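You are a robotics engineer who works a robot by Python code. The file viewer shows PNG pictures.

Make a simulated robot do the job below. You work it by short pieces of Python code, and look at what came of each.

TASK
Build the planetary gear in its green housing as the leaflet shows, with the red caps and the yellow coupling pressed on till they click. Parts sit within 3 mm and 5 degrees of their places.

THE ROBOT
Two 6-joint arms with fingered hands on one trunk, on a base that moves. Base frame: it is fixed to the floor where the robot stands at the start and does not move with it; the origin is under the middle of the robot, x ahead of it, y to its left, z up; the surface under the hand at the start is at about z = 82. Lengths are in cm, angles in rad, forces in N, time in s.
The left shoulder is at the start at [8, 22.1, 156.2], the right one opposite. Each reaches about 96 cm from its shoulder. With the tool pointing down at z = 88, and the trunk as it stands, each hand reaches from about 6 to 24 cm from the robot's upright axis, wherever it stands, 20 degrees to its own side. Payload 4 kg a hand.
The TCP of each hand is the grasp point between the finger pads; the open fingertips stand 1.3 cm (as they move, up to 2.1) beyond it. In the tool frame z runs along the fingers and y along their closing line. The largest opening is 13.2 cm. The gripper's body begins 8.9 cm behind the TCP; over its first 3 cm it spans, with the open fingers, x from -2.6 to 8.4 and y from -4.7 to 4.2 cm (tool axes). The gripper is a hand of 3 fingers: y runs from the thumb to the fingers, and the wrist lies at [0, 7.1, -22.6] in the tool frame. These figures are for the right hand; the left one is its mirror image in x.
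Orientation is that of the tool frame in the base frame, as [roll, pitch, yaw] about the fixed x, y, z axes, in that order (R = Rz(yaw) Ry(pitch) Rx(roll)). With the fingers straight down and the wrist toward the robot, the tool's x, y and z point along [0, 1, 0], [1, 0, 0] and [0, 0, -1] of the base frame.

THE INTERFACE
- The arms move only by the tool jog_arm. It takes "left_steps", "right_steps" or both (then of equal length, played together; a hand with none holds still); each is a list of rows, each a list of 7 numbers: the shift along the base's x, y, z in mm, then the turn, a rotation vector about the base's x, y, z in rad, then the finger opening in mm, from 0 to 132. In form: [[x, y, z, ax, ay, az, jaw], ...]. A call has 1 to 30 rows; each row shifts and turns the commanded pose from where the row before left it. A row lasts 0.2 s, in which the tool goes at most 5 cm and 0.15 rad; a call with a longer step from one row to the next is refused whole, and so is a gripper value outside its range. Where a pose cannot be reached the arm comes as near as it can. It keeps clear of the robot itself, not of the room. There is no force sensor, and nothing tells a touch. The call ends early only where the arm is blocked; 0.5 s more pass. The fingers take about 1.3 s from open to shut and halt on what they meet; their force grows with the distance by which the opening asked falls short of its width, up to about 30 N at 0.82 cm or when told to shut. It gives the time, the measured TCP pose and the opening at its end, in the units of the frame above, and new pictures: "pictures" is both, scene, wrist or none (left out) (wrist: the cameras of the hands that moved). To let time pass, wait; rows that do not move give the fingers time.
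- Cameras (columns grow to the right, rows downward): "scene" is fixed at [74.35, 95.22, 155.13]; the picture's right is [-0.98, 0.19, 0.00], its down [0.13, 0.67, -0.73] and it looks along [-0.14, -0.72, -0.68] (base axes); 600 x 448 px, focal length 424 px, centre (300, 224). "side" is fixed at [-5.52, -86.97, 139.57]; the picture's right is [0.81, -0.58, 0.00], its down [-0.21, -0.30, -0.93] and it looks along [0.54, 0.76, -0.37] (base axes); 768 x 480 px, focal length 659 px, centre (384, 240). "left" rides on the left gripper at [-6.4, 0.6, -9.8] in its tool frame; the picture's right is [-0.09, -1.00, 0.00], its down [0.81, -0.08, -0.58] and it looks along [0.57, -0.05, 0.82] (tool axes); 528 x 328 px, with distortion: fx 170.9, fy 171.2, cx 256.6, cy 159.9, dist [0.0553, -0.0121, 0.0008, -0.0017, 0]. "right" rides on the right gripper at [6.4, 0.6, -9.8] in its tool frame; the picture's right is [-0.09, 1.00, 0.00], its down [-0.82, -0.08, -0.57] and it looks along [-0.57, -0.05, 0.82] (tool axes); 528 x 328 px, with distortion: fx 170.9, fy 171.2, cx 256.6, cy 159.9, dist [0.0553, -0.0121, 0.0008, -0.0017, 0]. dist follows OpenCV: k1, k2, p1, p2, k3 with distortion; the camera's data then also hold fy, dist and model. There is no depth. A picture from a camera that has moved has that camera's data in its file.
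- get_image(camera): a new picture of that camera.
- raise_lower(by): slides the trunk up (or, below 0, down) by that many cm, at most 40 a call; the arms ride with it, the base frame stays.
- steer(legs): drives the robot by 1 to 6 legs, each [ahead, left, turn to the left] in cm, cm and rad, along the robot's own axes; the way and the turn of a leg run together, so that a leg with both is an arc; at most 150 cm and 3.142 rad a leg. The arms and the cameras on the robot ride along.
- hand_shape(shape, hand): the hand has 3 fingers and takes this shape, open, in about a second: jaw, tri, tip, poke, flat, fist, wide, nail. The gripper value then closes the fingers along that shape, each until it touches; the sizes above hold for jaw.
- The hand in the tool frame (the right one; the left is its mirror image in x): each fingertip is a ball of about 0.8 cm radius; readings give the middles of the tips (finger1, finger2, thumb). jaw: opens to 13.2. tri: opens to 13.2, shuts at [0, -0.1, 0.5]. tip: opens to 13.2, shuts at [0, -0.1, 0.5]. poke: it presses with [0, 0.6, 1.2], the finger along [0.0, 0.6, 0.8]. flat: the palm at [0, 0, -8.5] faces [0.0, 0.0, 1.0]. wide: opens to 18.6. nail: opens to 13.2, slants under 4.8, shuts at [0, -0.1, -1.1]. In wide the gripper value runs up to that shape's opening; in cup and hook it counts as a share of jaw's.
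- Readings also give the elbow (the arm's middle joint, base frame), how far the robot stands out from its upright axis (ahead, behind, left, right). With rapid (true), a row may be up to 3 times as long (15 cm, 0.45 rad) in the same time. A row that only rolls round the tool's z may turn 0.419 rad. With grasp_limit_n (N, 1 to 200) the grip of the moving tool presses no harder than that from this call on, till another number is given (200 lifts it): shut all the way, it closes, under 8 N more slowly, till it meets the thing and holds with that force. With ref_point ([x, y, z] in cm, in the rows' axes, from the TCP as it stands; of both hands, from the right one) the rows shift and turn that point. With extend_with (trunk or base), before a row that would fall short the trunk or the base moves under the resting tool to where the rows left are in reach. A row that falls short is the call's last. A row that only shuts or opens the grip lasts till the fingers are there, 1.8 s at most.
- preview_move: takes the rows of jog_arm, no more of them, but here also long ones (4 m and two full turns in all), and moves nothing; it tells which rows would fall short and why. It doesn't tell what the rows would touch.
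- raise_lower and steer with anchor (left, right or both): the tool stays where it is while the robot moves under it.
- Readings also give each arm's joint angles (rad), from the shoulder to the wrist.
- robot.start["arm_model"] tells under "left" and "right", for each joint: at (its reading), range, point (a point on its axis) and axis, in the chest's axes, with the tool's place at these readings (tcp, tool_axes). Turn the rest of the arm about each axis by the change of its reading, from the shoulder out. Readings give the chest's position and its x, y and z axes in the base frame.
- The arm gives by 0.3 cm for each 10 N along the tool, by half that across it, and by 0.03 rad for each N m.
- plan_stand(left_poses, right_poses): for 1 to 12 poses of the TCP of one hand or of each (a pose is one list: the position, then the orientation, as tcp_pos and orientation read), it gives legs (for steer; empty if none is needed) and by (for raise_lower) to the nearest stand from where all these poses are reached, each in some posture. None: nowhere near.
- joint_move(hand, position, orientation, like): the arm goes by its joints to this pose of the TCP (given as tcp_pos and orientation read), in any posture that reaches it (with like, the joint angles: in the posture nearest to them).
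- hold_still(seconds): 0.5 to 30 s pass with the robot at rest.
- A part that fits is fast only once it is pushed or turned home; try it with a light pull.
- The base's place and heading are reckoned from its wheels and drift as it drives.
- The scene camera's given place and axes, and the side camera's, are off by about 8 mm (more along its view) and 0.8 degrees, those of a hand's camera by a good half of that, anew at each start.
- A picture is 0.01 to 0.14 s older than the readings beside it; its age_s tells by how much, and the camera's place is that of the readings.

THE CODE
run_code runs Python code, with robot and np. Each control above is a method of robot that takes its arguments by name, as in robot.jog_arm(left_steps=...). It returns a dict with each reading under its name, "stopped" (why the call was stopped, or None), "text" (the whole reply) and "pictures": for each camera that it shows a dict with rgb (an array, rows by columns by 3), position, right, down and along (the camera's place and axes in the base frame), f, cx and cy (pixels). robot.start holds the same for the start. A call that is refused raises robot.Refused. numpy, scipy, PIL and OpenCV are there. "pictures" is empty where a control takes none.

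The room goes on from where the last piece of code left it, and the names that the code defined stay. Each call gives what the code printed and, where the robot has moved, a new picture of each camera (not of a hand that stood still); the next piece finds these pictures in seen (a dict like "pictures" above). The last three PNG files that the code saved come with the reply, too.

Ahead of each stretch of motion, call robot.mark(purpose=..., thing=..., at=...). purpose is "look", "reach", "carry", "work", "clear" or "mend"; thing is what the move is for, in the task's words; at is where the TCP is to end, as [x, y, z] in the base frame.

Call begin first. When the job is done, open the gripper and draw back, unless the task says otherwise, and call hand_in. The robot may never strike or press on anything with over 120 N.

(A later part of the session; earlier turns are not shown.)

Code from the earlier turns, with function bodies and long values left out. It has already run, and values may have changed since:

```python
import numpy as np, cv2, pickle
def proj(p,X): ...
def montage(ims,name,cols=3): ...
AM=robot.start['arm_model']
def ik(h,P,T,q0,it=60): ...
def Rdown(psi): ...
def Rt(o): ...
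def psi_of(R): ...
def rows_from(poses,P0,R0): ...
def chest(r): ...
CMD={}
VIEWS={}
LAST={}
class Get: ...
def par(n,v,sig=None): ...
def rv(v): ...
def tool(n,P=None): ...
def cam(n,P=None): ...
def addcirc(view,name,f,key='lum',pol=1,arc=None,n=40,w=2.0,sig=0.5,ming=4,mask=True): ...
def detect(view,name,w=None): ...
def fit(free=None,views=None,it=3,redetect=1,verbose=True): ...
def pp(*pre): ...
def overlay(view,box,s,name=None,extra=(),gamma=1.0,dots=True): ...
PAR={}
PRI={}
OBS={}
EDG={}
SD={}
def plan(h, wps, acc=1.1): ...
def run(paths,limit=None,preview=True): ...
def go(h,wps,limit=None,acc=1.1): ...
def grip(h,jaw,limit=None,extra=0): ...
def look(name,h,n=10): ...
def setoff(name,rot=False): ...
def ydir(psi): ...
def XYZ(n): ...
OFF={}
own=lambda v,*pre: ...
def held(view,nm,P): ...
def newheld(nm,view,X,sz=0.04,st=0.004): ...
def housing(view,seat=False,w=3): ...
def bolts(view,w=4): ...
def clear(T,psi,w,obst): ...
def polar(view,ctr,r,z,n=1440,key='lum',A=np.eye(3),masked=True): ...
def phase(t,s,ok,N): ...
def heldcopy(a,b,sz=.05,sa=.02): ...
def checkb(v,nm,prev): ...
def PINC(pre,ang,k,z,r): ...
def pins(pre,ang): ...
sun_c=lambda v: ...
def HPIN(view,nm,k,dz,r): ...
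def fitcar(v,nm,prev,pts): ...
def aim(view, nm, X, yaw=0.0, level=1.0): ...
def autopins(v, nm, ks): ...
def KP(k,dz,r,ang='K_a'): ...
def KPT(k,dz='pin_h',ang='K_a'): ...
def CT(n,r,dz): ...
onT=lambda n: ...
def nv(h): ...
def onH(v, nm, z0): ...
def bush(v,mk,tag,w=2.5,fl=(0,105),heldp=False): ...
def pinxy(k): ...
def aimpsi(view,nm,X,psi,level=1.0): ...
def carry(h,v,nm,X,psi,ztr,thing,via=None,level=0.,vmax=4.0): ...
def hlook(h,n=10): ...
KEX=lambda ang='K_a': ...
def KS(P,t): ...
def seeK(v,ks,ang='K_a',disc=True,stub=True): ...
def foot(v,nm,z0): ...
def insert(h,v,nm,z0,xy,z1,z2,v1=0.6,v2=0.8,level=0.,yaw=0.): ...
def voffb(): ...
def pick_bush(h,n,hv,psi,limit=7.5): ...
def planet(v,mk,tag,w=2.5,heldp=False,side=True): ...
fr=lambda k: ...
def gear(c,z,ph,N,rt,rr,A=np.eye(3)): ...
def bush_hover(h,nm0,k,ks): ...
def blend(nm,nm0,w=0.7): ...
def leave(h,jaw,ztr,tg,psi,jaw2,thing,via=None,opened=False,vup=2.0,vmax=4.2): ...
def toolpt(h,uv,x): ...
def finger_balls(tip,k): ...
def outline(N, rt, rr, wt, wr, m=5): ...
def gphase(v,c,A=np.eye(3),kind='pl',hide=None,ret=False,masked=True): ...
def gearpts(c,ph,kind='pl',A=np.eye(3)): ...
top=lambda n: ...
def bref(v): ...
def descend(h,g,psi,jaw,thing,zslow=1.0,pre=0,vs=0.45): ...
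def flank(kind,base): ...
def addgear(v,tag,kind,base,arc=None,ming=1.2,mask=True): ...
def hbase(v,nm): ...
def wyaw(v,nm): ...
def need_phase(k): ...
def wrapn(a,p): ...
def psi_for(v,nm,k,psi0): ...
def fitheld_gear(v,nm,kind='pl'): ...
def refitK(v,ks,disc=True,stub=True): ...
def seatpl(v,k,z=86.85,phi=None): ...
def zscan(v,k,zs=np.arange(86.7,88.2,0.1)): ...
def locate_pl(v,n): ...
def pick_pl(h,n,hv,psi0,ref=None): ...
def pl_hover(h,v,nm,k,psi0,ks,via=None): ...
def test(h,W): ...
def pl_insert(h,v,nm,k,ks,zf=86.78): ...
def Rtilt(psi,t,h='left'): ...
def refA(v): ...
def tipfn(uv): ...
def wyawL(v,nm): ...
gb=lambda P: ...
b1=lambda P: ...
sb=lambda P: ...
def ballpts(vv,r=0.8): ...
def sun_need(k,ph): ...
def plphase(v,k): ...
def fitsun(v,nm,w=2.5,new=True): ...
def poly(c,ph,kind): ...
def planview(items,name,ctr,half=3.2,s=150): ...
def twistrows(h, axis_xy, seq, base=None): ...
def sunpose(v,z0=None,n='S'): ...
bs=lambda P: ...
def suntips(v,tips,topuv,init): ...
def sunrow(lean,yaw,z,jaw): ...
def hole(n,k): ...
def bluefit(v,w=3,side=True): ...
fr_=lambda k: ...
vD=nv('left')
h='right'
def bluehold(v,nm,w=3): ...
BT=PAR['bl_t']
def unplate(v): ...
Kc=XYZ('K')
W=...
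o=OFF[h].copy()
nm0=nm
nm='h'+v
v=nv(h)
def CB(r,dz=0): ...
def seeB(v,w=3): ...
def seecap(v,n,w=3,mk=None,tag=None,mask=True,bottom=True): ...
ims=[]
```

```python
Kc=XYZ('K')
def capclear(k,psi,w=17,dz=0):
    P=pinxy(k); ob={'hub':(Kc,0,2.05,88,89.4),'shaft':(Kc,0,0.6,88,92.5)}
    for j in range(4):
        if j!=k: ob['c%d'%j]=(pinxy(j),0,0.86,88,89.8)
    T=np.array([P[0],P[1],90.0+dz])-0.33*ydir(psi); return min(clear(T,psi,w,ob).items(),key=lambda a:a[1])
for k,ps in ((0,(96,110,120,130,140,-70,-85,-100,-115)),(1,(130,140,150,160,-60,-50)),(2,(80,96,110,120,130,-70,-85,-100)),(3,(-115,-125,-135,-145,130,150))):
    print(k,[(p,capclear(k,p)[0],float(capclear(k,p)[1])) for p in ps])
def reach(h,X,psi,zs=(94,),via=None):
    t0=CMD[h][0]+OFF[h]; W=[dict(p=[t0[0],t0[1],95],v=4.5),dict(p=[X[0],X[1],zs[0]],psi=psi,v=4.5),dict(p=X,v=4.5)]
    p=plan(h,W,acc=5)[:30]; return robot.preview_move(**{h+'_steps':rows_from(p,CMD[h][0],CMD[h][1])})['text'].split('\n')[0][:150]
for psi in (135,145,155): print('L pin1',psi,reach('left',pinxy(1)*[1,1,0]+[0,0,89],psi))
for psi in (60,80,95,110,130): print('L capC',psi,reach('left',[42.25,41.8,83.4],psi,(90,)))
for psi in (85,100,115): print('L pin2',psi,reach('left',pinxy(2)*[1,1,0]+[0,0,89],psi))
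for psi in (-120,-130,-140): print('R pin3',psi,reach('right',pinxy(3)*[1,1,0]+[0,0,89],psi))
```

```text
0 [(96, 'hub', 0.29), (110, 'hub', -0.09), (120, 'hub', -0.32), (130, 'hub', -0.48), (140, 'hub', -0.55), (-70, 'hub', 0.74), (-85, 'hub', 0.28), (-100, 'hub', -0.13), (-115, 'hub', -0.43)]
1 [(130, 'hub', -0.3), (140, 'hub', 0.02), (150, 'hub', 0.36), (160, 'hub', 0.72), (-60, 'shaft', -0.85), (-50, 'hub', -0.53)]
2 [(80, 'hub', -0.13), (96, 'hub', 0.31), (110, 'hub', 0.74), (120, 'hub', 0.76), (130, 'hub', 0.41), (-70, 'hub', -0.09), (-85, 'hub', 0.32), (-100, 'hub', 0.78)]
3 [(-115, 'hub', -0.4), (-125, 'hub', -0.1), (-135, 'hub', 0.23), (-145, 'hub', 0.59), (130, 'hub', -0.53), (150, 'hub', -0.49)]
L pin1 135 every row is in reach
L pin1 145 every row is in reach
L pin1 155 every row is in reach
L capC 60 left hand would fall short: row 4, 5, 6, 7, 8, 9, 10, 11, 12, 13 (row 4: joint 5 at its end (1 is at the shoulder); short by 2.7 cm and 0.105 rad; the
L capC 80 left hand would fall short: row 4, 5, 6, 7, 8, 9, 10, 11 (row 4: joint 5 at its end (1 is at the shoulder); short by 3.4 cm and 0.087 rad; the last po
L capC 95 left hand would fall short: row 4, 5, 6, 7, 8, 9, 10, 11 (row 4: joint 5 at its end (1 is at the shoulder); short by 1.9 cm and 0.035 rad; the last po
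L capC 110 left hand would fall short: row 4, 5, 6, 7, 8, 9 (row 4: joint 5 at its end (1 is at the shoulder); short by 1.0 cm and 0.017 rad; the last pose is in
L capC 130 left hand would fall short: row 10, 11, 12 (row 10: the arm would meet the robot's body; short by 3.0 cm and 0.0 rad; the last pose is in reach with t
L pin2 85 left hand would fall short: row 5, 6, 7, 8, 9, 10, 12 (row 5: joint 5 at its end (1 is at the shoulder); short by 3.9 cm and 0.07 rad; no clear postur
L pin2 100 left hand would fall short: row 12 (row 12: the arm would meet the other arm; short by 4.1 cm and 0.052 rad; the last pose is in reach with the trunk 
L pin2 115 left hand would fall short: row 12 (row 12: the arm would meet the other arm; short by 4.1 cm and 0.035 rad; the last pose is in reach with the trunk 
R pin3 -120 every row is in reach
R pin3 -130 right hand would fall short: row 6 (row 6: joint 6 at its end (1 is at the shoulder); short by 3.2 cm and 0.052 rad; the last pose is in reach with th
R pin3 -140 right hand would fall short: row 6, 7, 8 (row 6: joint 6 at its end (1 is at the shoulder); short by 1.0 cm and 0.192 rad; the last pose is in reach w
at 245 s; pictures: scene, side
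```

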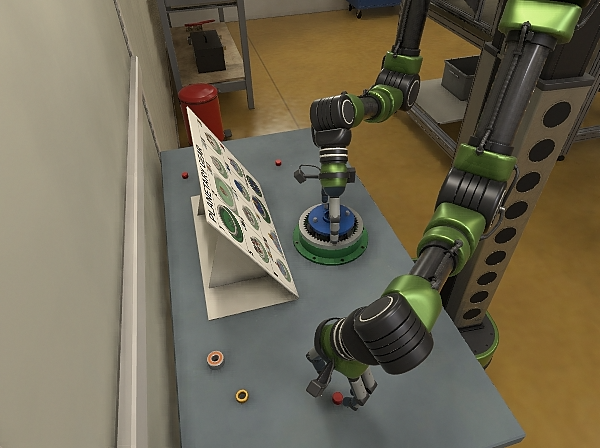

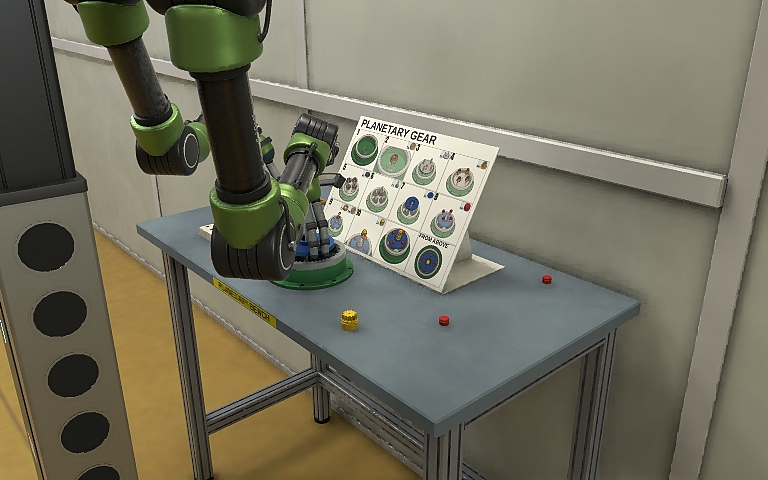

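```python
def reach(h,X,psi,zs=(94,),n=330):
    t0=CMD[h][0]+OFF[h]; W=[dict(p=[t0[0],t0[1],zs[0]],v=4.5),dict(p=[X[0],X[1],zs[0]],psi=psi,v=4.5),dict(p=X,v=4.5)]
    p=plan(h,W,acc=5)[:30]; return len(p),robot.preview_move(**{h+'_steps':rows_from(p,CMD[h][0],CMD[h][1])})['text'].split('\n')[0][:n]
for psi in (-125,-130,-135,-140,-45,-35,-25): print('R pin3',psi,reach('right',pinxy(3)*[1,1,0]+[0,0,89],psi,(93,)))
for psi in (-40,-50,-60,-70): print('R capC',psi,reach('right',[42.25,41.8,83.4],psi,(93,)))
for psi in (110,115,120,125): print('L capC',psi,reach('left',[42.25,41.8,83.4],psi,(88,)))
print(LAST['r']['right_joint angles'],LAST['r']['left_joint angles'],AM['right']['range'],AM['left']['range'])
```

```text
R pin3 -125 (6, 'every row is in reach')
R pin3 -130 (7, 'right hand would fall short: row 6 (row 6: joint 6 at its end (1 is at the shoulder); short by 2.0 cm and 0.052 rad; the last pose is in reach with the trunk moved by 10.0 cm; with extend_with the robot looks for a place from which the rows are in reach)')
R pin3 -135 (7, 'right hand would fall short: row 5, 6 (row 5: joint 6 at its end (1 is at the shoulder); short by 0.4 cm and 0.07 rad; no clear posture reaches the last pose from here; it does with the base 10.0 cm ahead and 0.0 to the left; it does with the tool turned by [0.0, -0.262, 0.0] rad about the base axes; with extend_with the robot l')
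R pin3 -140 (8, 'right hand would fall short: row 6, 7 (row 6: joint 6 at its end (1 is at the shoulder); short by 0.7 cm and 0.14 rad; the last pose is in reach with the trunk moved by 5.0 cm; with extend_with the robot looks for a place from which the rows are in reach)')
R pin3 -45 (9, 'every row is in reach')
R pin3 -35 (10, 'right hand would fall short: row 9 (row 9: joint 5 at its end (1 is at the shoulder); short by 1.4 cm and 0.087 rad; another posture of the arm reaches the last pose; with extend_with the robot looks for a place from which the rows are in reach)')
R pin3 -25 (11, 'right hand would fall short: row 9, 10, 11 (row 9: joint 5 at its end (1 is at the shoulder); short by 0.7 cm and 0.192 rad; the last pose is in reach with the trunk moved by 5.0 cm; with extend_with the robot looks for a place from which the rows are in reach)')
R capC -40 (13, 'right hand would fall short: row 9, 10, 11 (row 9: the arm would meet the other arm; short by 0.8 cm and 0.035 rad; another posture of the arm reaches the last pose; with extend_with the robot looks for a place from which the rows are in reach)')
R capC -50 (12, 'right hand would fall short: row 8, 9, 10, 11 (row 8: the arm would meet the other arm; short by 0.3 cm and 0.017 rad; another posture of the arm reaches the last pose; with extend_with the robot looks for a place from which the rows are in reach)')
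R capC -60 (11, 'right hand would fall short: row 8, 9 (row 8: the arm would meet the other arm; short by 3.0 cm and 0.105 rad; another posture of the arm reaches the last pose; with extend_with the robot looks for a place from which the rows are in reach)')
R capC -70 (10, 'right hand would fall short: row 7, 8 (row 7: the arm would meet the other arm; short by 2.6 cm and 0.052 rad; another posture of the arm reaches the last pose; with extend_with the robot looks for a place from which the rows are in reach)')
L capC 110 (10, 'left hand would fall short: row 6, 7 (row 6: joint 5 at its end (1 is at the shoulder); short by 3.0 cm and 0.035 rad; the last pose is in reach with the trunk moved by 10.0 cm; with extend_with the robot looks for a place from which the rows are in reach)')
L capC 115 (10, "left hand would fall short: row 8, 9, 10 (row 8: the arm would meet the robot's body; short by 0.5 cm and 0.0 rad; the last pose is in reach with the trunk moved by 15.0 cm; with extend_with the robot looks for a place from which the rows are in reach)")
L capC 120 (10, "left hand would fall short: row 8, 9, 10 (row 8: the arm would meet the robot's body; short by 1.1 cm and 0.0 rad; the last pose is in reach with the trunk moved by 15.0 cm; with extend_with the robot looks for a place from which the rows are in reach)")
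L capC 125 (10, "left hand would fall short: row 8, 9, 10 (row 8: the arm would meet the robot's body; short by 1.7 cm and 0.0 rad; the last pose is in reach with the trunk moved by 15.0 cm; with extend_with the robot looks for a place from which the rows are in reach)")
[-0.777, 0.108, 0.0, 1.796, 0.396, -1.335, 2.529] [0.81, 0.337, 0.0, 1.424, 0.714, -1.785, 1.613] [[-1.8675, 1.8675], [-1.15192, 2.16421], [0.0, 0.0], [0.03491, 2.56563], [-2.86234, 2.86234], [-2.00713, 2.00713], [-3.00197, 3.00197]] [[-1.8675, 1.8675], [-1.15192, 2.16421], [0.0, 0.0], [0.03491, 2.56563], [-2.86234, 2.86234], [-2.00713, 2.00713], [-3.00197, 3.00197]]
at 245 s; pictures: scene, side
```

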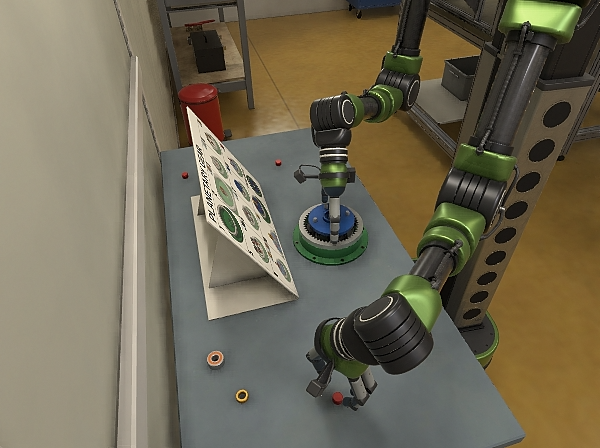

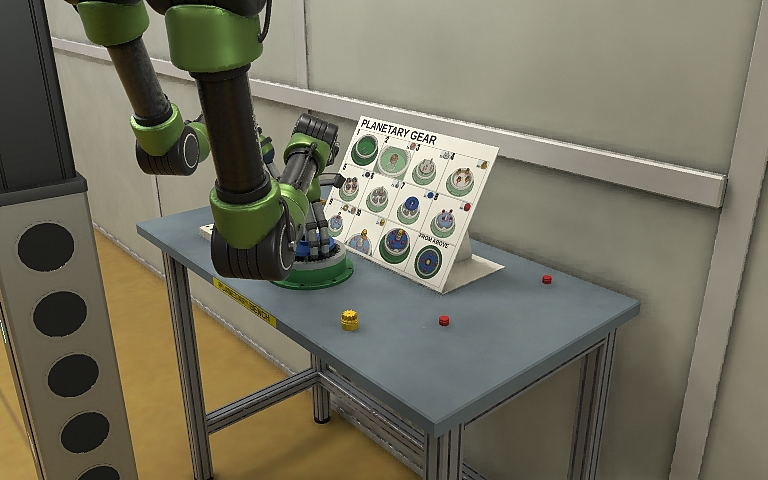

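```python
def qat(h,X,psi,q0=None,dz=0):
    r=LAST['r']; cp,cR=chest(r); cp=cp+[0,0,dz]
    q=np.array(q0 if q0 is not None else r[h+'_joint angles'])
    P0=np.array(r[h+'_tcp_pos']); p0=psi_of(Rt(r[h+'_orientation'])); 
    for u in np.linspace(0,1,12)[1:]:
        P=P0+(np.array(X)-P0)*u; R=Rdown(np.radians(p0+(psi-p0)*u)); q,e=ik(h,cR.T@(P-cp),cR.T@R,q)
    return q,e
for psi in (-45,-42,-39,-36,-125,-128):
    out=[]
    for z in (88.8,90,92):
        q,e=qat('right',pinxy(3)*[1,1,0]+[0,0,z],psi); out.append((q[5].round(3),q[6].round(2),round(e,2)))
    print(psi,[tuple(map(float,o)) for o in out],capclear(3,psi,17),capclear(3,psi,14,0.1),capclear(3,psi,8))
```

```text
-45 [(-1.892, 1.65, 0.0), (-1.917, 1.67, 0.0), (-1.957, 1.72, 0.0)] ('hub', np.float64(-0.15)) ('hub', np.float64(-0.05)) ('hub', np.float64(0.03))
-42 [(-1.922, 1.61, 0.0), (-1.947, 1.63, 0.0), (-1.987, 1.68, 0.0)] ('hub', np.float64(-0.05)) ('hub', np.float64(0.03)) ('hub', np.float64(0.1))
-39 [(-1.952, 1.57, 0.0), (-1.977, 1.59, 0.0), (-2.007, 1.64, 0.29)] ('hub', np.float64(0.05)) ('hub', np.float64(0.12)) ('hub', np.float64(0.18))
-36 [(-1.982, 1.53, 0.0), (-2.006, 1.55, 0.0), (-2.007, 1.59, 1.18)] ('hub', np.float64(0.15)) ('hub', np.float64(0.21)) ('hub', np.float64(0.27))
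-125 [(-1.225, 2.94, 0.0), (-1.26, 2.95, 0.0), (-1.318, 2.95, 0.0)] ('hub', np.float64(-0.1)) ('hub', np.float64(-0.02)) ('hub', np.float64(0.06))
-128 [(-1.219, 3.0, 0.02), (-1.254, 3.0, 0.09), (-1.312, 3.0, 0.22)] ('hub', np.float64(-0.0)) ('hub', np.float64(0.07)) ('hub', np.float64(0.14))
at 245 s; pictures: none, as the robot has not moved
```

```python
setoff(vD); OFF['left'][2]=0.03
def capgoal(n,psi): return np.array([PAR[n+'.x'],PAR[n+'.y'],83.41])-0.3*ydir(psi)
psiD=135; gD=capgoal('capD',psiD)
pl=plan('left',[dict(p=gD+[0,0,2.2],psi=psiD,jaw=26,v=1.2),dict(p=gD+[0,0,0.9],v=0.9),dict(p=gD,v=0.45)])
h='right'; OFF[h][2]=0.03; t0=CMD[h][0]+OFF[h]; tg=np.array([90.85,-9.35,86.8])
W=[dict(p=[t0[0],t0[1],96],v=2.2,r=1.5,r2=4),dict(p=[63,-12,94],psi=-112,jaw=34,v=4.5,r=9),dict(p=[tg[0]-1,tg[1]-0.8,91],psi=-122,v=4.5,r=3.5),dict(p=tg,v=2)]
pr=plan(h,W); print(len(pl),len(pr))
pl=[tuple(CMD['left'])]*max(0,len(pr)-len(pl))+pl
robot.mark(purpose='reach',thing='red cap',at=list(map(float,gD)))
run({'left':pl,'right':pr})
vCB=nv('right'); look(vCB,'right',12); seecap(vCB,'capB',6); fit(own('capB'),[vCB],redetect=3,verbose=0); pp('capB')
h='left'; v=nv(h); look(v,h,8); seecap(v,'capD',3); fit(own(v),[v],redetect=3,verbose=0); setoff(v); print('miss',tool(v)[0]-gD)
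montage([overlay(v,(205,110,305,190),7,None,gamma=.8,dots=False),overlay(vCB,(205,95,305,175),7,None,gamma=.8,dots=False)],'a.png',2)
```

```text
L59 tool [64.06  63.516 86.849] psi 130.22 tilt [-0.06 -0.16] OFF [ 0.286  0.23  -0.03 ] rot off [-0.16  0.07  0.22]
7 25
rows 25 t 250.8 stopped None chest [17.11, 10.29, 140.95]
  left [64.2, 63.17, 83.52] vs aim [-0.12 -0.17  0.11] tilt [0.14 0.19] psi 135.2 w 2.58 tips [[-1.22, 2.1, 0.56], [1.25, 2.1, 0.42], [0.04, -2.2, 0.37]]
  right [90.85, -9.43, 86.95] vs aim [ 0.   -0.08  0.15] tilt [0.15 0.02] psi -122.1 w 3.45 tips [[1.19, 2.59, 0.5], [-1.15, 2.44, 0.49], [-0.01, -2.57, 0.45]]
capB.x=90.703(0.011)  capB.y=-9.487(0.012)  capB.z=82.894(0.147)
L60 tool [64.252 63.168 83.387] psi 135.15 tilt [0.18 0.14] OFF [0.214 0.054 0.007] rot off [ 0.14 -0.18  0.15]
miss [-0.072 -0.176 -0.023]
at 251 s; pictures: scene, right, left, side, a.png
```

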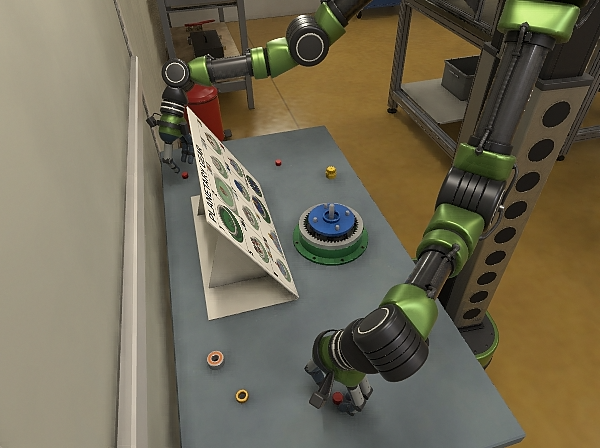

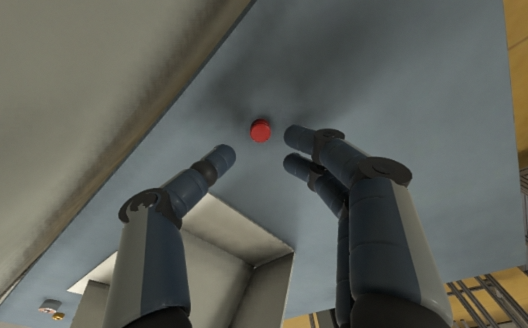

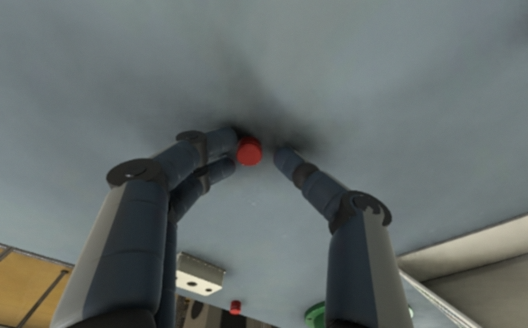

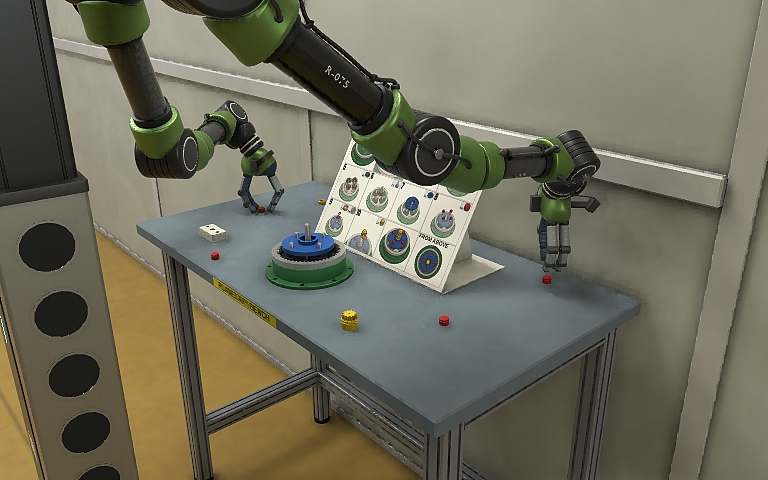

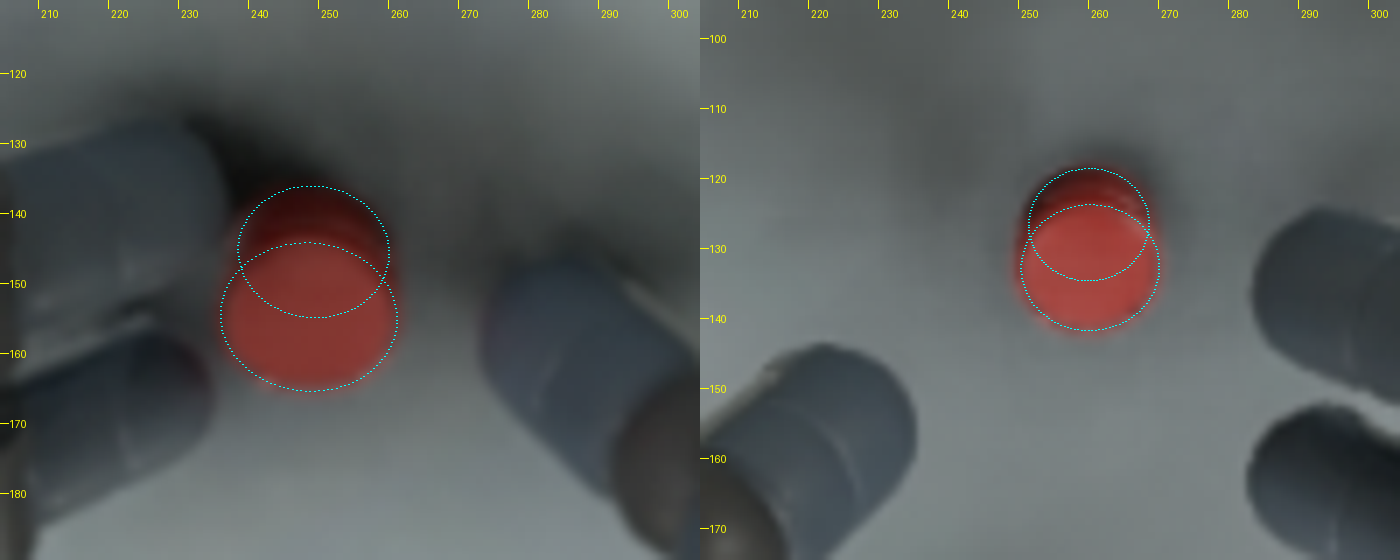

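```python
vpre=v
def fitcap(v,nm,w=3):
    seecap(v,None,w,mk=onH(v,nm,PAR['cap_h']),tag='hc',mask=False,bottom=False)
    fit(own(nm),[v],redetect=3,verbose=0); pp(nm+'.'); print('n',[len(OBS[(v,k)]['uv']) for k in('hct','hcn') if (v,k) in OBS],'foot',foot(v,nm,PAR['cap_h']))
def capgrip(h,n,vpre,limit=12):
    r=grip(h,0,limit=limit,extra=1)
    v=nv(h); look(v,h,6)
    for i in range(3): PAR['%s.t%d'%(v,i)]=(tool(vpre)[0]-VIEWS[v]['T0'][0])[i]
    nm='h'+v; newheld(nm,v,[PAR[n+'.x'],PAR[n+'.y'],PAR['tab']+PAR['cap_h']],0.02,0.004)
    PAR[nm+'.x']=0; PAR[nm+'.y']=0.35
    fitcap(v,nm,4); return v,nm
v,nm=capgrip(h,'capD',vpre)
overlay(v,(215,115,295,190),11,'a.png',gamma=.8,dots=True)
```

```text
rows 2 t 252.1 stopped None chest [17.11, 10.29, 140.94]
  left [64.2, 63.17, 83.53] vs aim [-0.05  0.    0.14] tilt [0.14 0.19] psi 135.2 w 0.84 tips [[-1.26, 1.29, 0.46], [1.19, 1.06, 0.46], [-0.07, -1.21, 0.29]]
hL61.x=-0.003(0.018)  hL61.y=0.323(0.013)  hL61.z=0.201(0.020)  hL61.a=0.000(0.004)  hL61.b=0.003(0.004)
n [17, 7] foot [64.027 63.399 81.903]
at 252 s; pictures: scene, left, side, a.png
```

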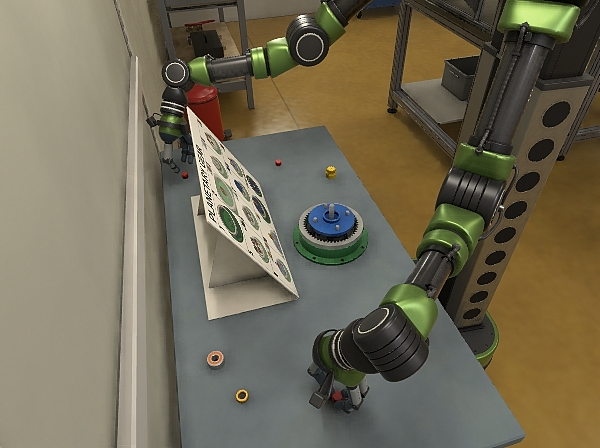

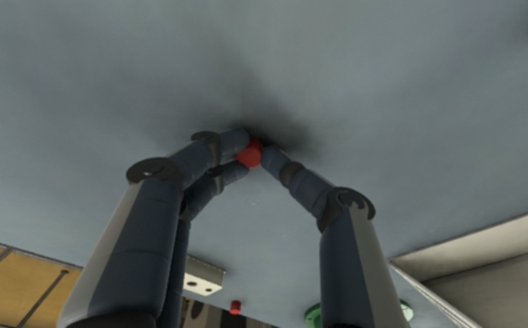

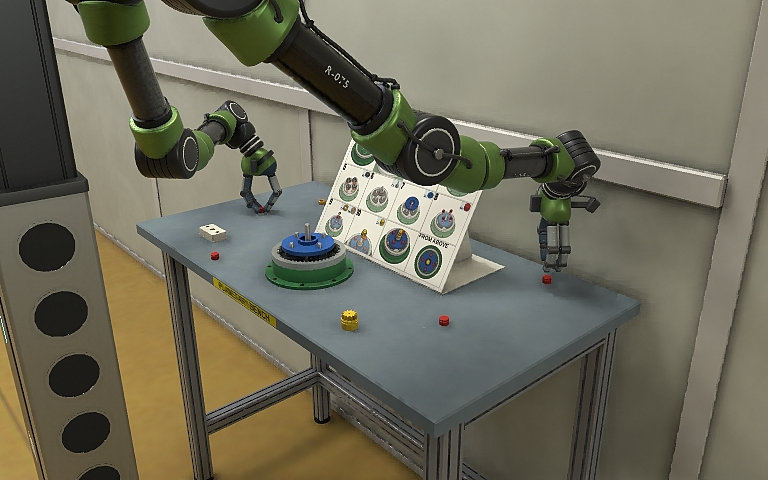

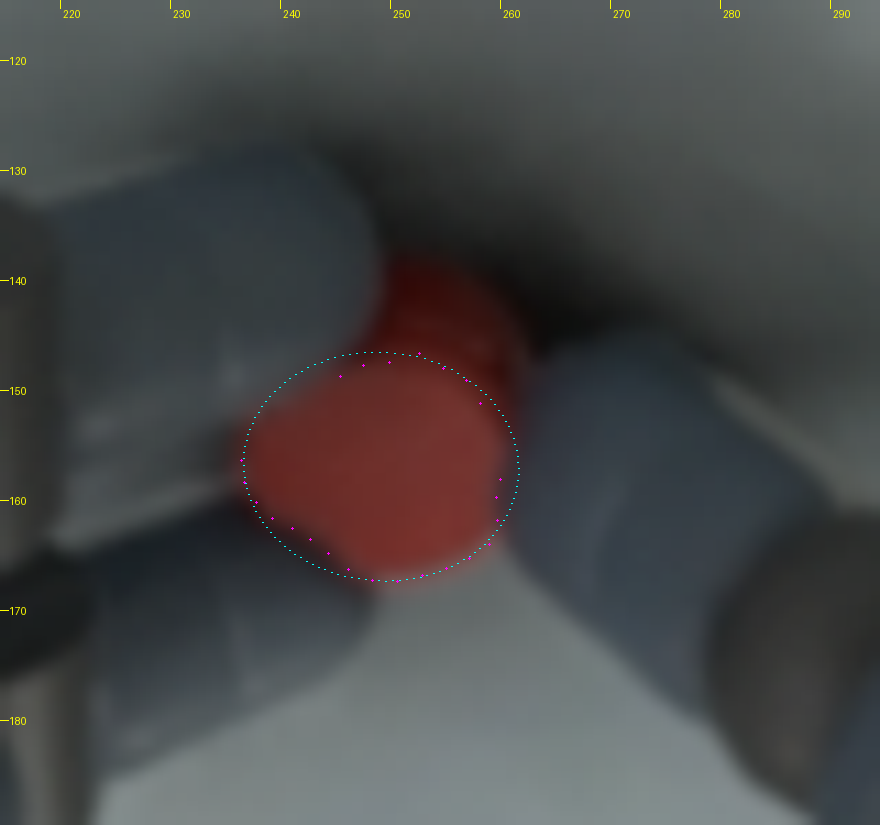

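```python
def arcf(v,nm,r,dz,a0,a1):
    # arc of a held part's circle, angles in the tool's x-y plane (deg)
    def f(P,t):
        c,A=held(v,nm,P); return c+np.c_[P[r]*np.cos(t),-P[r]*np.sin(t),P[dz]-P['cap_h']+0*t]@A.T
    return f
def addarc(v,name,f,key,pol,ranges,step=6,w=2,sig=.4,ming=2):
    addcirc(v,name,f,key,pol,n=int(360/step),w=w,sig=sig,ming=ming,mask=False)
    EDG[(v,name)]['ranges']=ranges; detect(v,name)
src=open('lib4.py').read(); i=src.index('def detect('); j=src.index('def fit(')
d=src[i:j].replace("    u=proj(c,f(P,t)); tg=","    if E.get('ranges'): t=np.array([x for x in t if any((np.degrees(x)-a)%360<=b-a for a,b in E['ranges'])])\n    u=proj(c,f(P,t)); tg=")
exec(d)
def fitcap(v,nm,w=2.5,show=True):
    s=VIEWS[v]['hand']=='left'; m=(lambda a,b:(a,b)) if s else (lambda a,b:(180-b,180-a))
    for k in ('hct','hcn','hcb'): OBS.pop((v,k),None); EDG.pop((v,k),None)
    addarc(v,'hct',arcf(v,nm,'cap_r','cap_h',0,0),'red',1,[m(76,100),m(305,360)],w=w,ming=3)
    addarc(v,'hcn',arcf(v,nm,'cap_r','cap_h',0,0),'lum',1,[m(182,232)],w=2,ming=1.5)
    addarc(v,'hcb',arcf(v,nm,'cap_rb','zero',0,0),'red',1,[m(182,255)],w=w,ming=2,sig=.6)
    fit(own(nm),[v],redetect=3,verbose=0); pp(nm+'.'); c,A=held(v,nm,Get(PAR))
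    print('n',[len(OBS[(v,k)]['uv']) if (v,k) in OBS else 0 for k in('hct','hcn','hcb')],'foot',foot(v,nm,PAR['cap_h']),'tilt',np.degrees(A[:2,2]).round(1))
# calibrate the edge radii on the free-standing cap in the view before closing
nmc='hL60'; newheld(nmc,'L60',[PAR['capD.x'],PAR['capD.y'],PAR['tab']+PAR['cap_h']],0.02,0.1); fitcap('L60',nmc)
PRI[nm+'.a']=(PAR[nm+'.a'],0.1); PRI[nm+'.b']=(PAR[nm+'.b'],0.03)
fitcap(v,nm)
montage([overlay('L60',(225,125,280,178),12,None,gamma=.7),overlay(v,(225,125,280,178),12,None,gamma=.7)],'a.png',2)
```

```text
hL60.x=-0.188(0.015)  hL60.y=0.371(0.013)  hL60.z=0.196(0.019)  hL60.a=-0.015(0.027)  hL60.b=0.037(0.019)
n [14, 8, 12] foot [64.078 63.546 81.909] tilt [1.9 0.8]
hL61.x=-0.027(0.017)  hL61.y=0.349(0.014)  hL61.z=0.193(0.019)  hL61.a=0.105(0.028)  hL61.b=0.005(0.018)
n [14, 8, 12] foot [64.119 63.337 81.918] tilt [-4.2  4.3]
at 252 s; pictures: a.png
```

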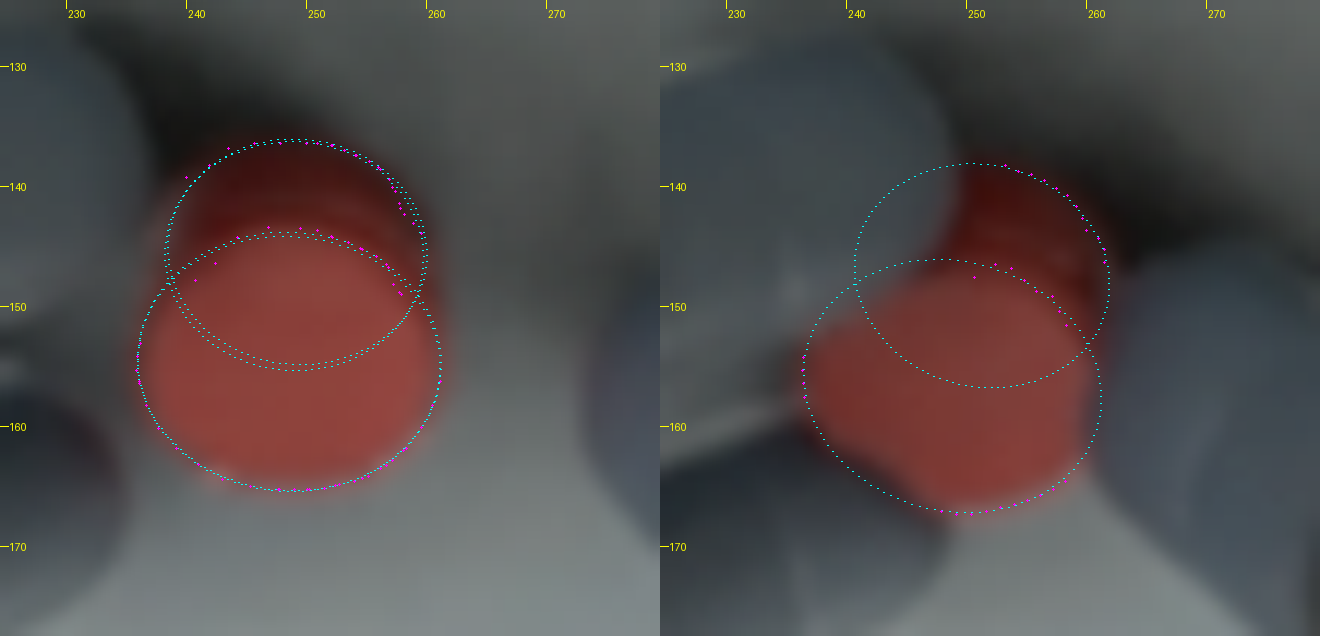

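```python
CH_=PAR['cap_h']
def hlook2(h,n=8,ks=(0,1,2,3)):
    v=nv(h); look(v,h,n); housing(v); fit(own(v),[v],redetect=2,verbose=0); bolts(v); fit(own(v),[v],redetect=2,verbose=0); setoff(v); return v
def cap_hover(h,v,nm,k,psi,ks,via=None,ztr=91.5):
    P=pinxy(k); carry(h,v,nm,[P[0],P[1],P[2]+0.55+CH_],psi,ztr+CH_,'red cap',via=via,level=1.0,vmax=4.3)
    nm0=nm; v=hlook2(h,10); nm='h'+v; heldcopy(nm0,nm,0.03,0.04); fitcap(v,nm); refitK(v,ks,stub=False,disc=False)
    print('foot - pin',foot(v,nm,CH_)-pinxy(k))
    montage([overlay(v,(225,110,290,180),10,None,KEX()[:8:2],gamma=.8),overlay(v,(165,40,355,215),4,None,KEX()[:8:2],gamma=.8,dots=False)],'a.png',2); return v,nm
v,nm=cap_hover(h,v,nm,1,150,[0,2,3])
```

```text
rows 19 t 256.8 stopped None chest [16.97, 10.15, 140.98]
  left [55.48, 27.56, 91.66] vs aim [ 0.09 -0.13  0.24] tilt [-5.34  3.17] psi 149.9 w 0.73 tips [[-1.27, 1.22, 0.45], [1.19, 1.06, 0.46], [0.02, -1.26, 0.43]]
L62 tool [55.477 27.681 91.566] psi 149.81 tilt [-5.26  3.28] OFF [0.298 0.041 0.15 ] rot off [ 0.18  0.08 -0.05]
hL62.x=-0.050(0.021)  hL62.y=0.322(0.015)  hL62.z=0.194(0.028)  hL62.a=0.097(0.025)  hL62.b=0.026(0.017)
n [14, 8, 12] foot [55.181 27.878 90.126] tilt [1.2 0.8]
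K [-0.061 -0.002  2.096] 5.60 [(0, 15), (2, 16), (3, 15)]
L62 tool [55.476 27.683 91.575] psi 149.81 tilt [-5.27  3.28] OFF [0.297 0.043 0.159] rot off [ 0.18  0.09 -0.05]
foot - pin [ 0.073 -0.019  0.7  ]
at 257 s; pictures: scene, left, side, a.png
```

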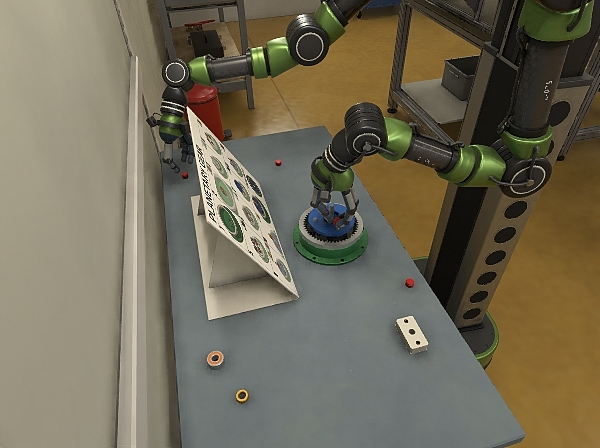

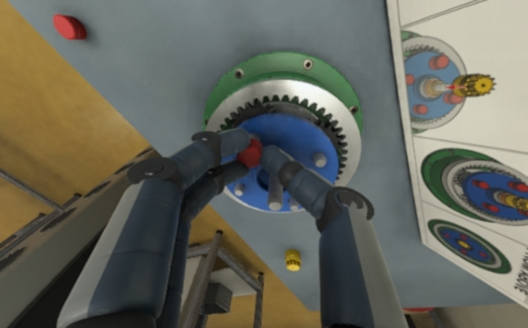

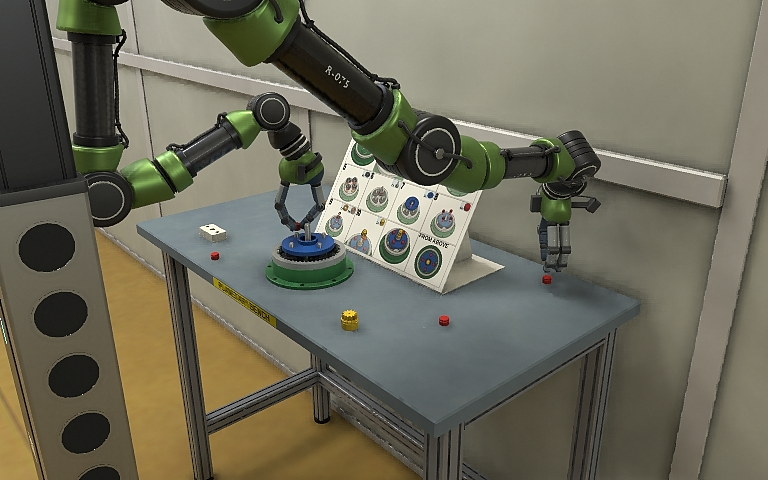

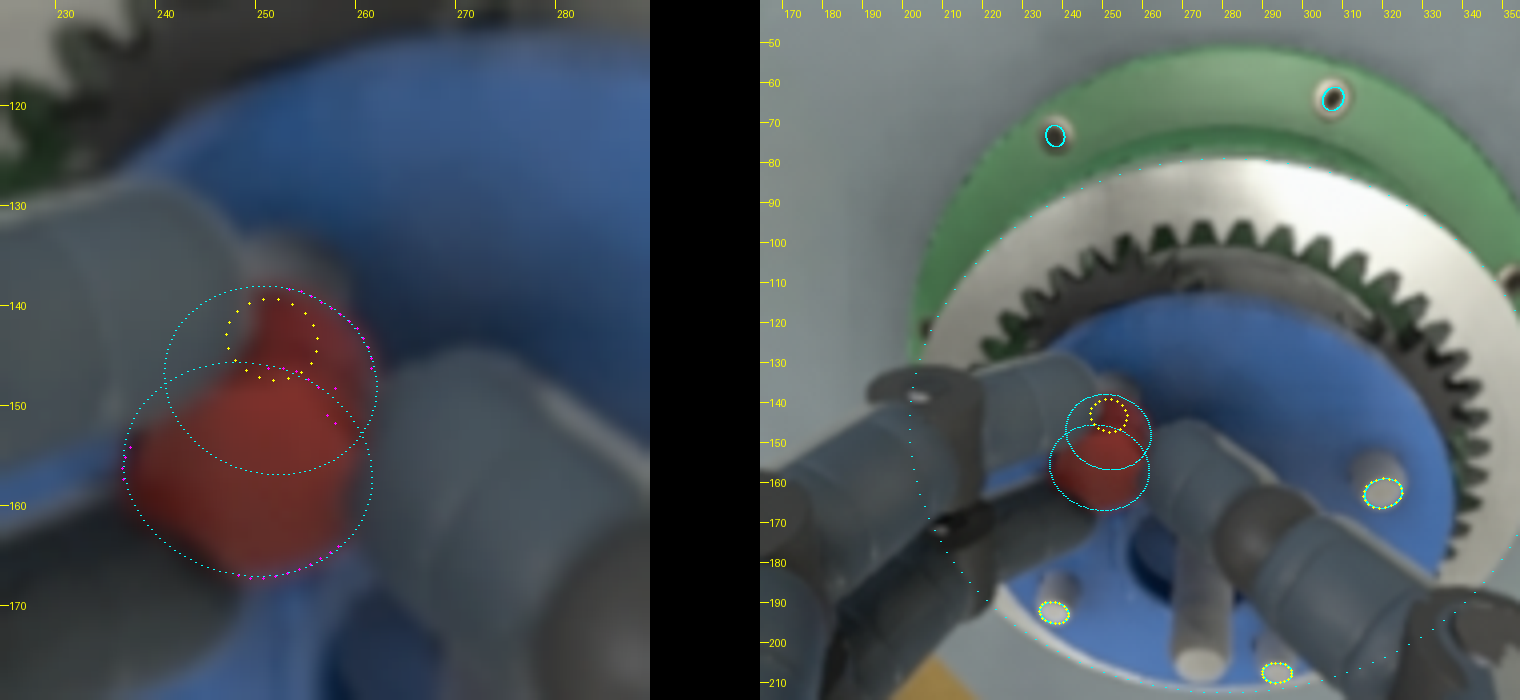

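```python
k=1; P=pinxy(k)
e=insert(h,v,nm,CH_,P,89.55,88.55,v1=0.35,v2=0.3,level=0.0); print(e)
o=OFF[h].copy(); nm0=nm; v=hlook2(h,8); print('deflection',OFF[h]-o); OFF[h]=o; nm='h'+v; heldcopy(nm0,nm,0.15,0.04); PRI[nm+'.x']=(PAR[nm+'.x'],0.03); fitcap(v,nm); refitK(v,[0,2,3],stub=False,disc=False); OFF[h]=o
print('foot - pin',foot(v,nm,CH_)-pinxy(k))
montage([overlay(v,(225,110,290,180),10,None,gamma=.8),overlay(v,(165,40,355,215),4,None,KEX()[:8:2],gamma=.8,dots=False)],'a.png',2)
```

```text
rows 6 t 258.4 stopped None chest [16.94, 10.14, 140.98]
  left [55.48, 27.67, 90.17] vs aim [ 0.08 -0.03  0.18] tilt [-5.34  3.17] psi 149.9 w 0.73 tips [[-1.27, 1.22, 0.45], [1.18, 1.02, 0.46], [0.02, -1.26, 0.43]]
[ 0.077 -0.032  0.179]
L63 tool [55.407 27.761 90.075] psi 149.86 tilt [-5.26  3.25] OFF [0.301 0.102 0.243] rot off [ 0.16  0.07 -0.  ]
deflection [0.004 0.059 0.084]
hL63.x=-0.058(0.025)  hL63.y=0.304(0.013)  hL63.z=0.134(0.041)  hL63.a=0.075(0.024)  hL63.b=0.029(0.017)
n [14, 8, 12] foot [55.108 27.962 88.692] tilt [2.4 0.3]
K [-0.05   0.031  2.096] 5.86 [(0, 9), (2, 16), (3, 16)]
L63 tool [55.406 27.761 90.09 ] psi 149.85 tilt [-5.26  3.27] OFF [0.3   0.102 0.258] rot off [ 0.17  0.08 -0.01]
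foot - pin [ 0.008  0.033 -0.727]
at 258 s; pictures: scene, left, side, a.png
```

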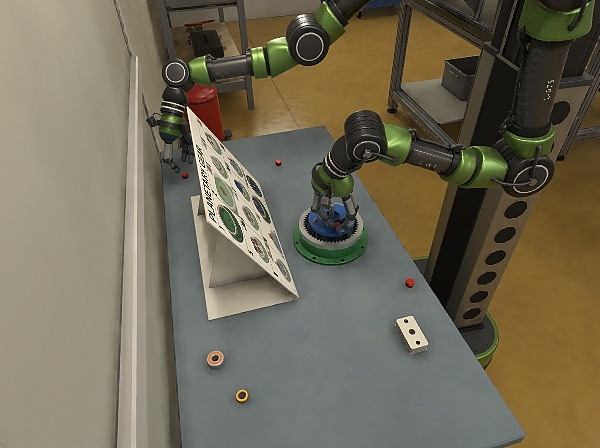

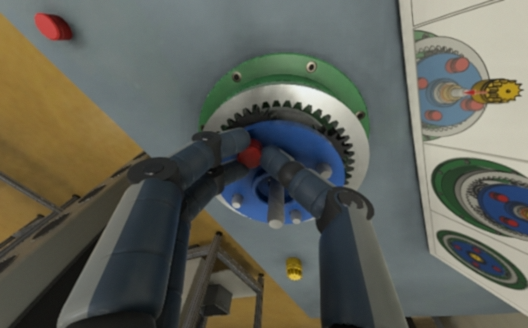

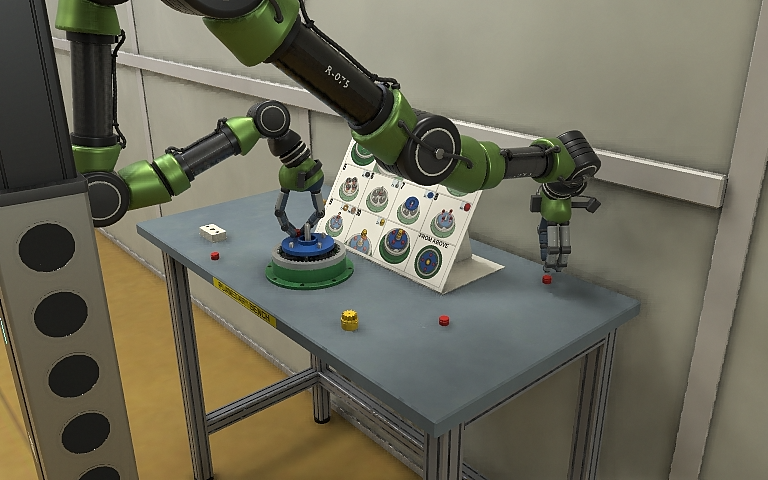

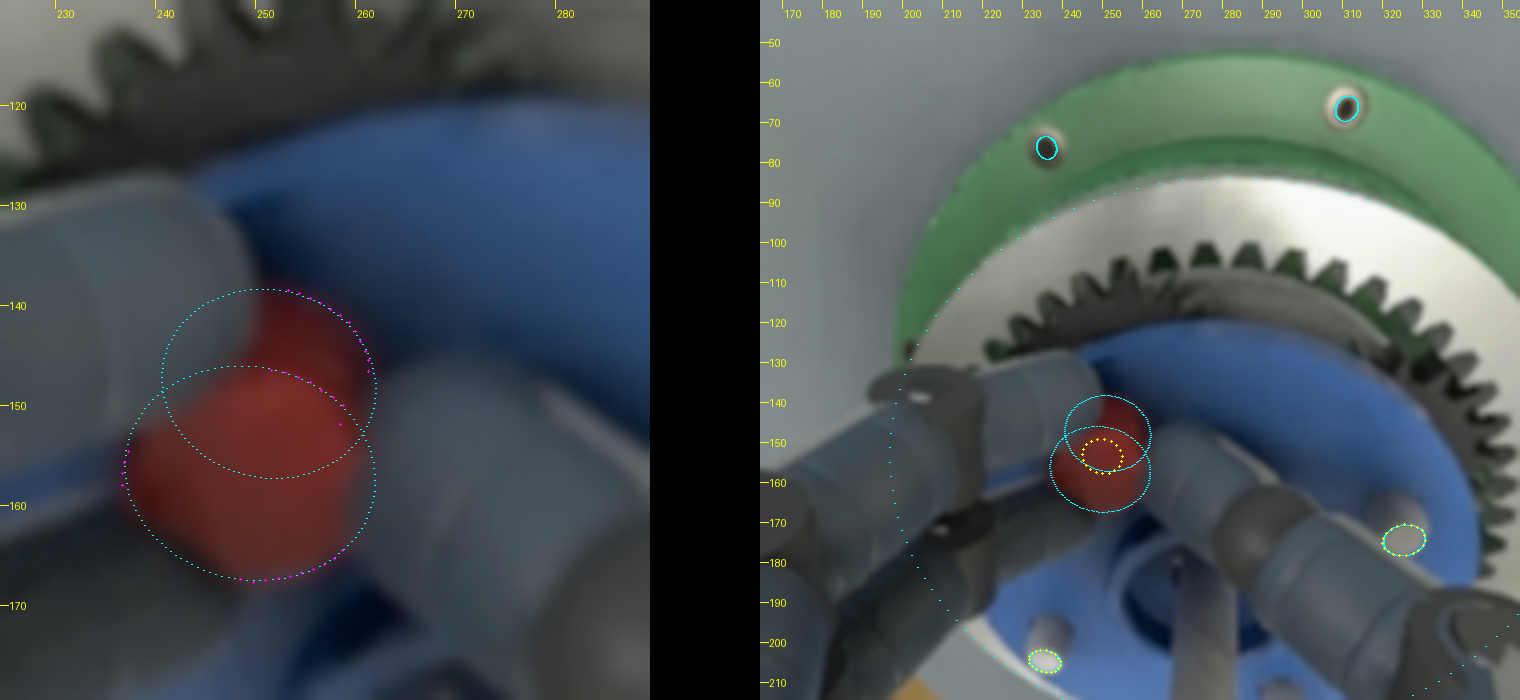

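```python
def capz(v,k,z0=89.9,w=3,show=True):
    n='C%d'%k; P=pinxy(k)
    for q in [q for q in OBS if q[1].startswith(n)]: OBS.pop(q); EDG.pop(q,None)
    par(n+'.x',P[0],0.025); par(n+'.y',P[1],0.025); par(n+'.z',z0,0.5)
    mk=lambda r,dz:(lambda P,t:np.c_[P[n+'.x']+P[r]*np.cos(t),P[n+'.y']+P[r]*np.sin(t),P[n+'.z']+P[dz]-P['cap_h']+0*t])
    seecap(v,None,w,mk=mk,tag=n,mask=True,bottom=True)
    fit(own(n),[v],redetect=3,verbose=0); print(n,'off',(XYZ(n)-P)[:2].round(2),'top %.2f (%.2f) foot %.2f'%(PAR[n+'.z'],SD.get(n+'.z',-1),PAR[n+'.z']-CH_),[len(OBS[(v,n+q)]['uv']) if (v,n+q) in OBS else 0 for q in 'tnb']); return PAR[n+'.z']
robot.mark(purpose='clear',thing='red cap',at=list(map(float,CMD[h][0]+OFF[h])))
grip(h,22)
v=hlook2(h,10); refitK(v,[0,2,3],stub=False,disc=False); capz(v,1)
seeB(v); fit(own('B'),[v],redetect=3,verbose=0); pp('B.')
overlay(v,(215,110,295,185),11,'a.png',gamma=.8)
```

```text
rows 1 t 260.0 stopped None chest [16.98, 10.24, 141.06]
  left [55.36, 27.77, 90.08] vs aim [-0.04  0.07  0.09] tilt [-5.28  3.28] psi 149.8 w 2.43 tips [[-1.21, 1.92, 0.52], [1.17, 1.92, 0.46], [0.0, -2.15, 0.43]]
L64 tool [55.375 27.774 90.158] psi 149.77 tilt [-5.13  3.29] OFF [0.269 0.115 0.327] rot off [ 0.19 -0.04 -0.1 ]
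K [-0.004 -0.011  2.096] 5.19 [(0, 3), (2, 16), (3, 16)]
L64 tool [55.372 27.779 90.163] psi 149.77 tilt [-5.12  3.27] OFF [0.266 0.12  0.331] rot off [ 0.17 -0.06 -0.1 ]
C1 off [0.   0.04] top 89.92 (0.03) foot 88.64 [17, 10, 10]
B.x=55.568(0.016)  B.y=23.906(0.047)  B.z=88.515(0.040)  B.a=-0.004(0.006)  B.b=-0.000(0.009)
at 260 s; pictures: scene, left, side, a.png
```

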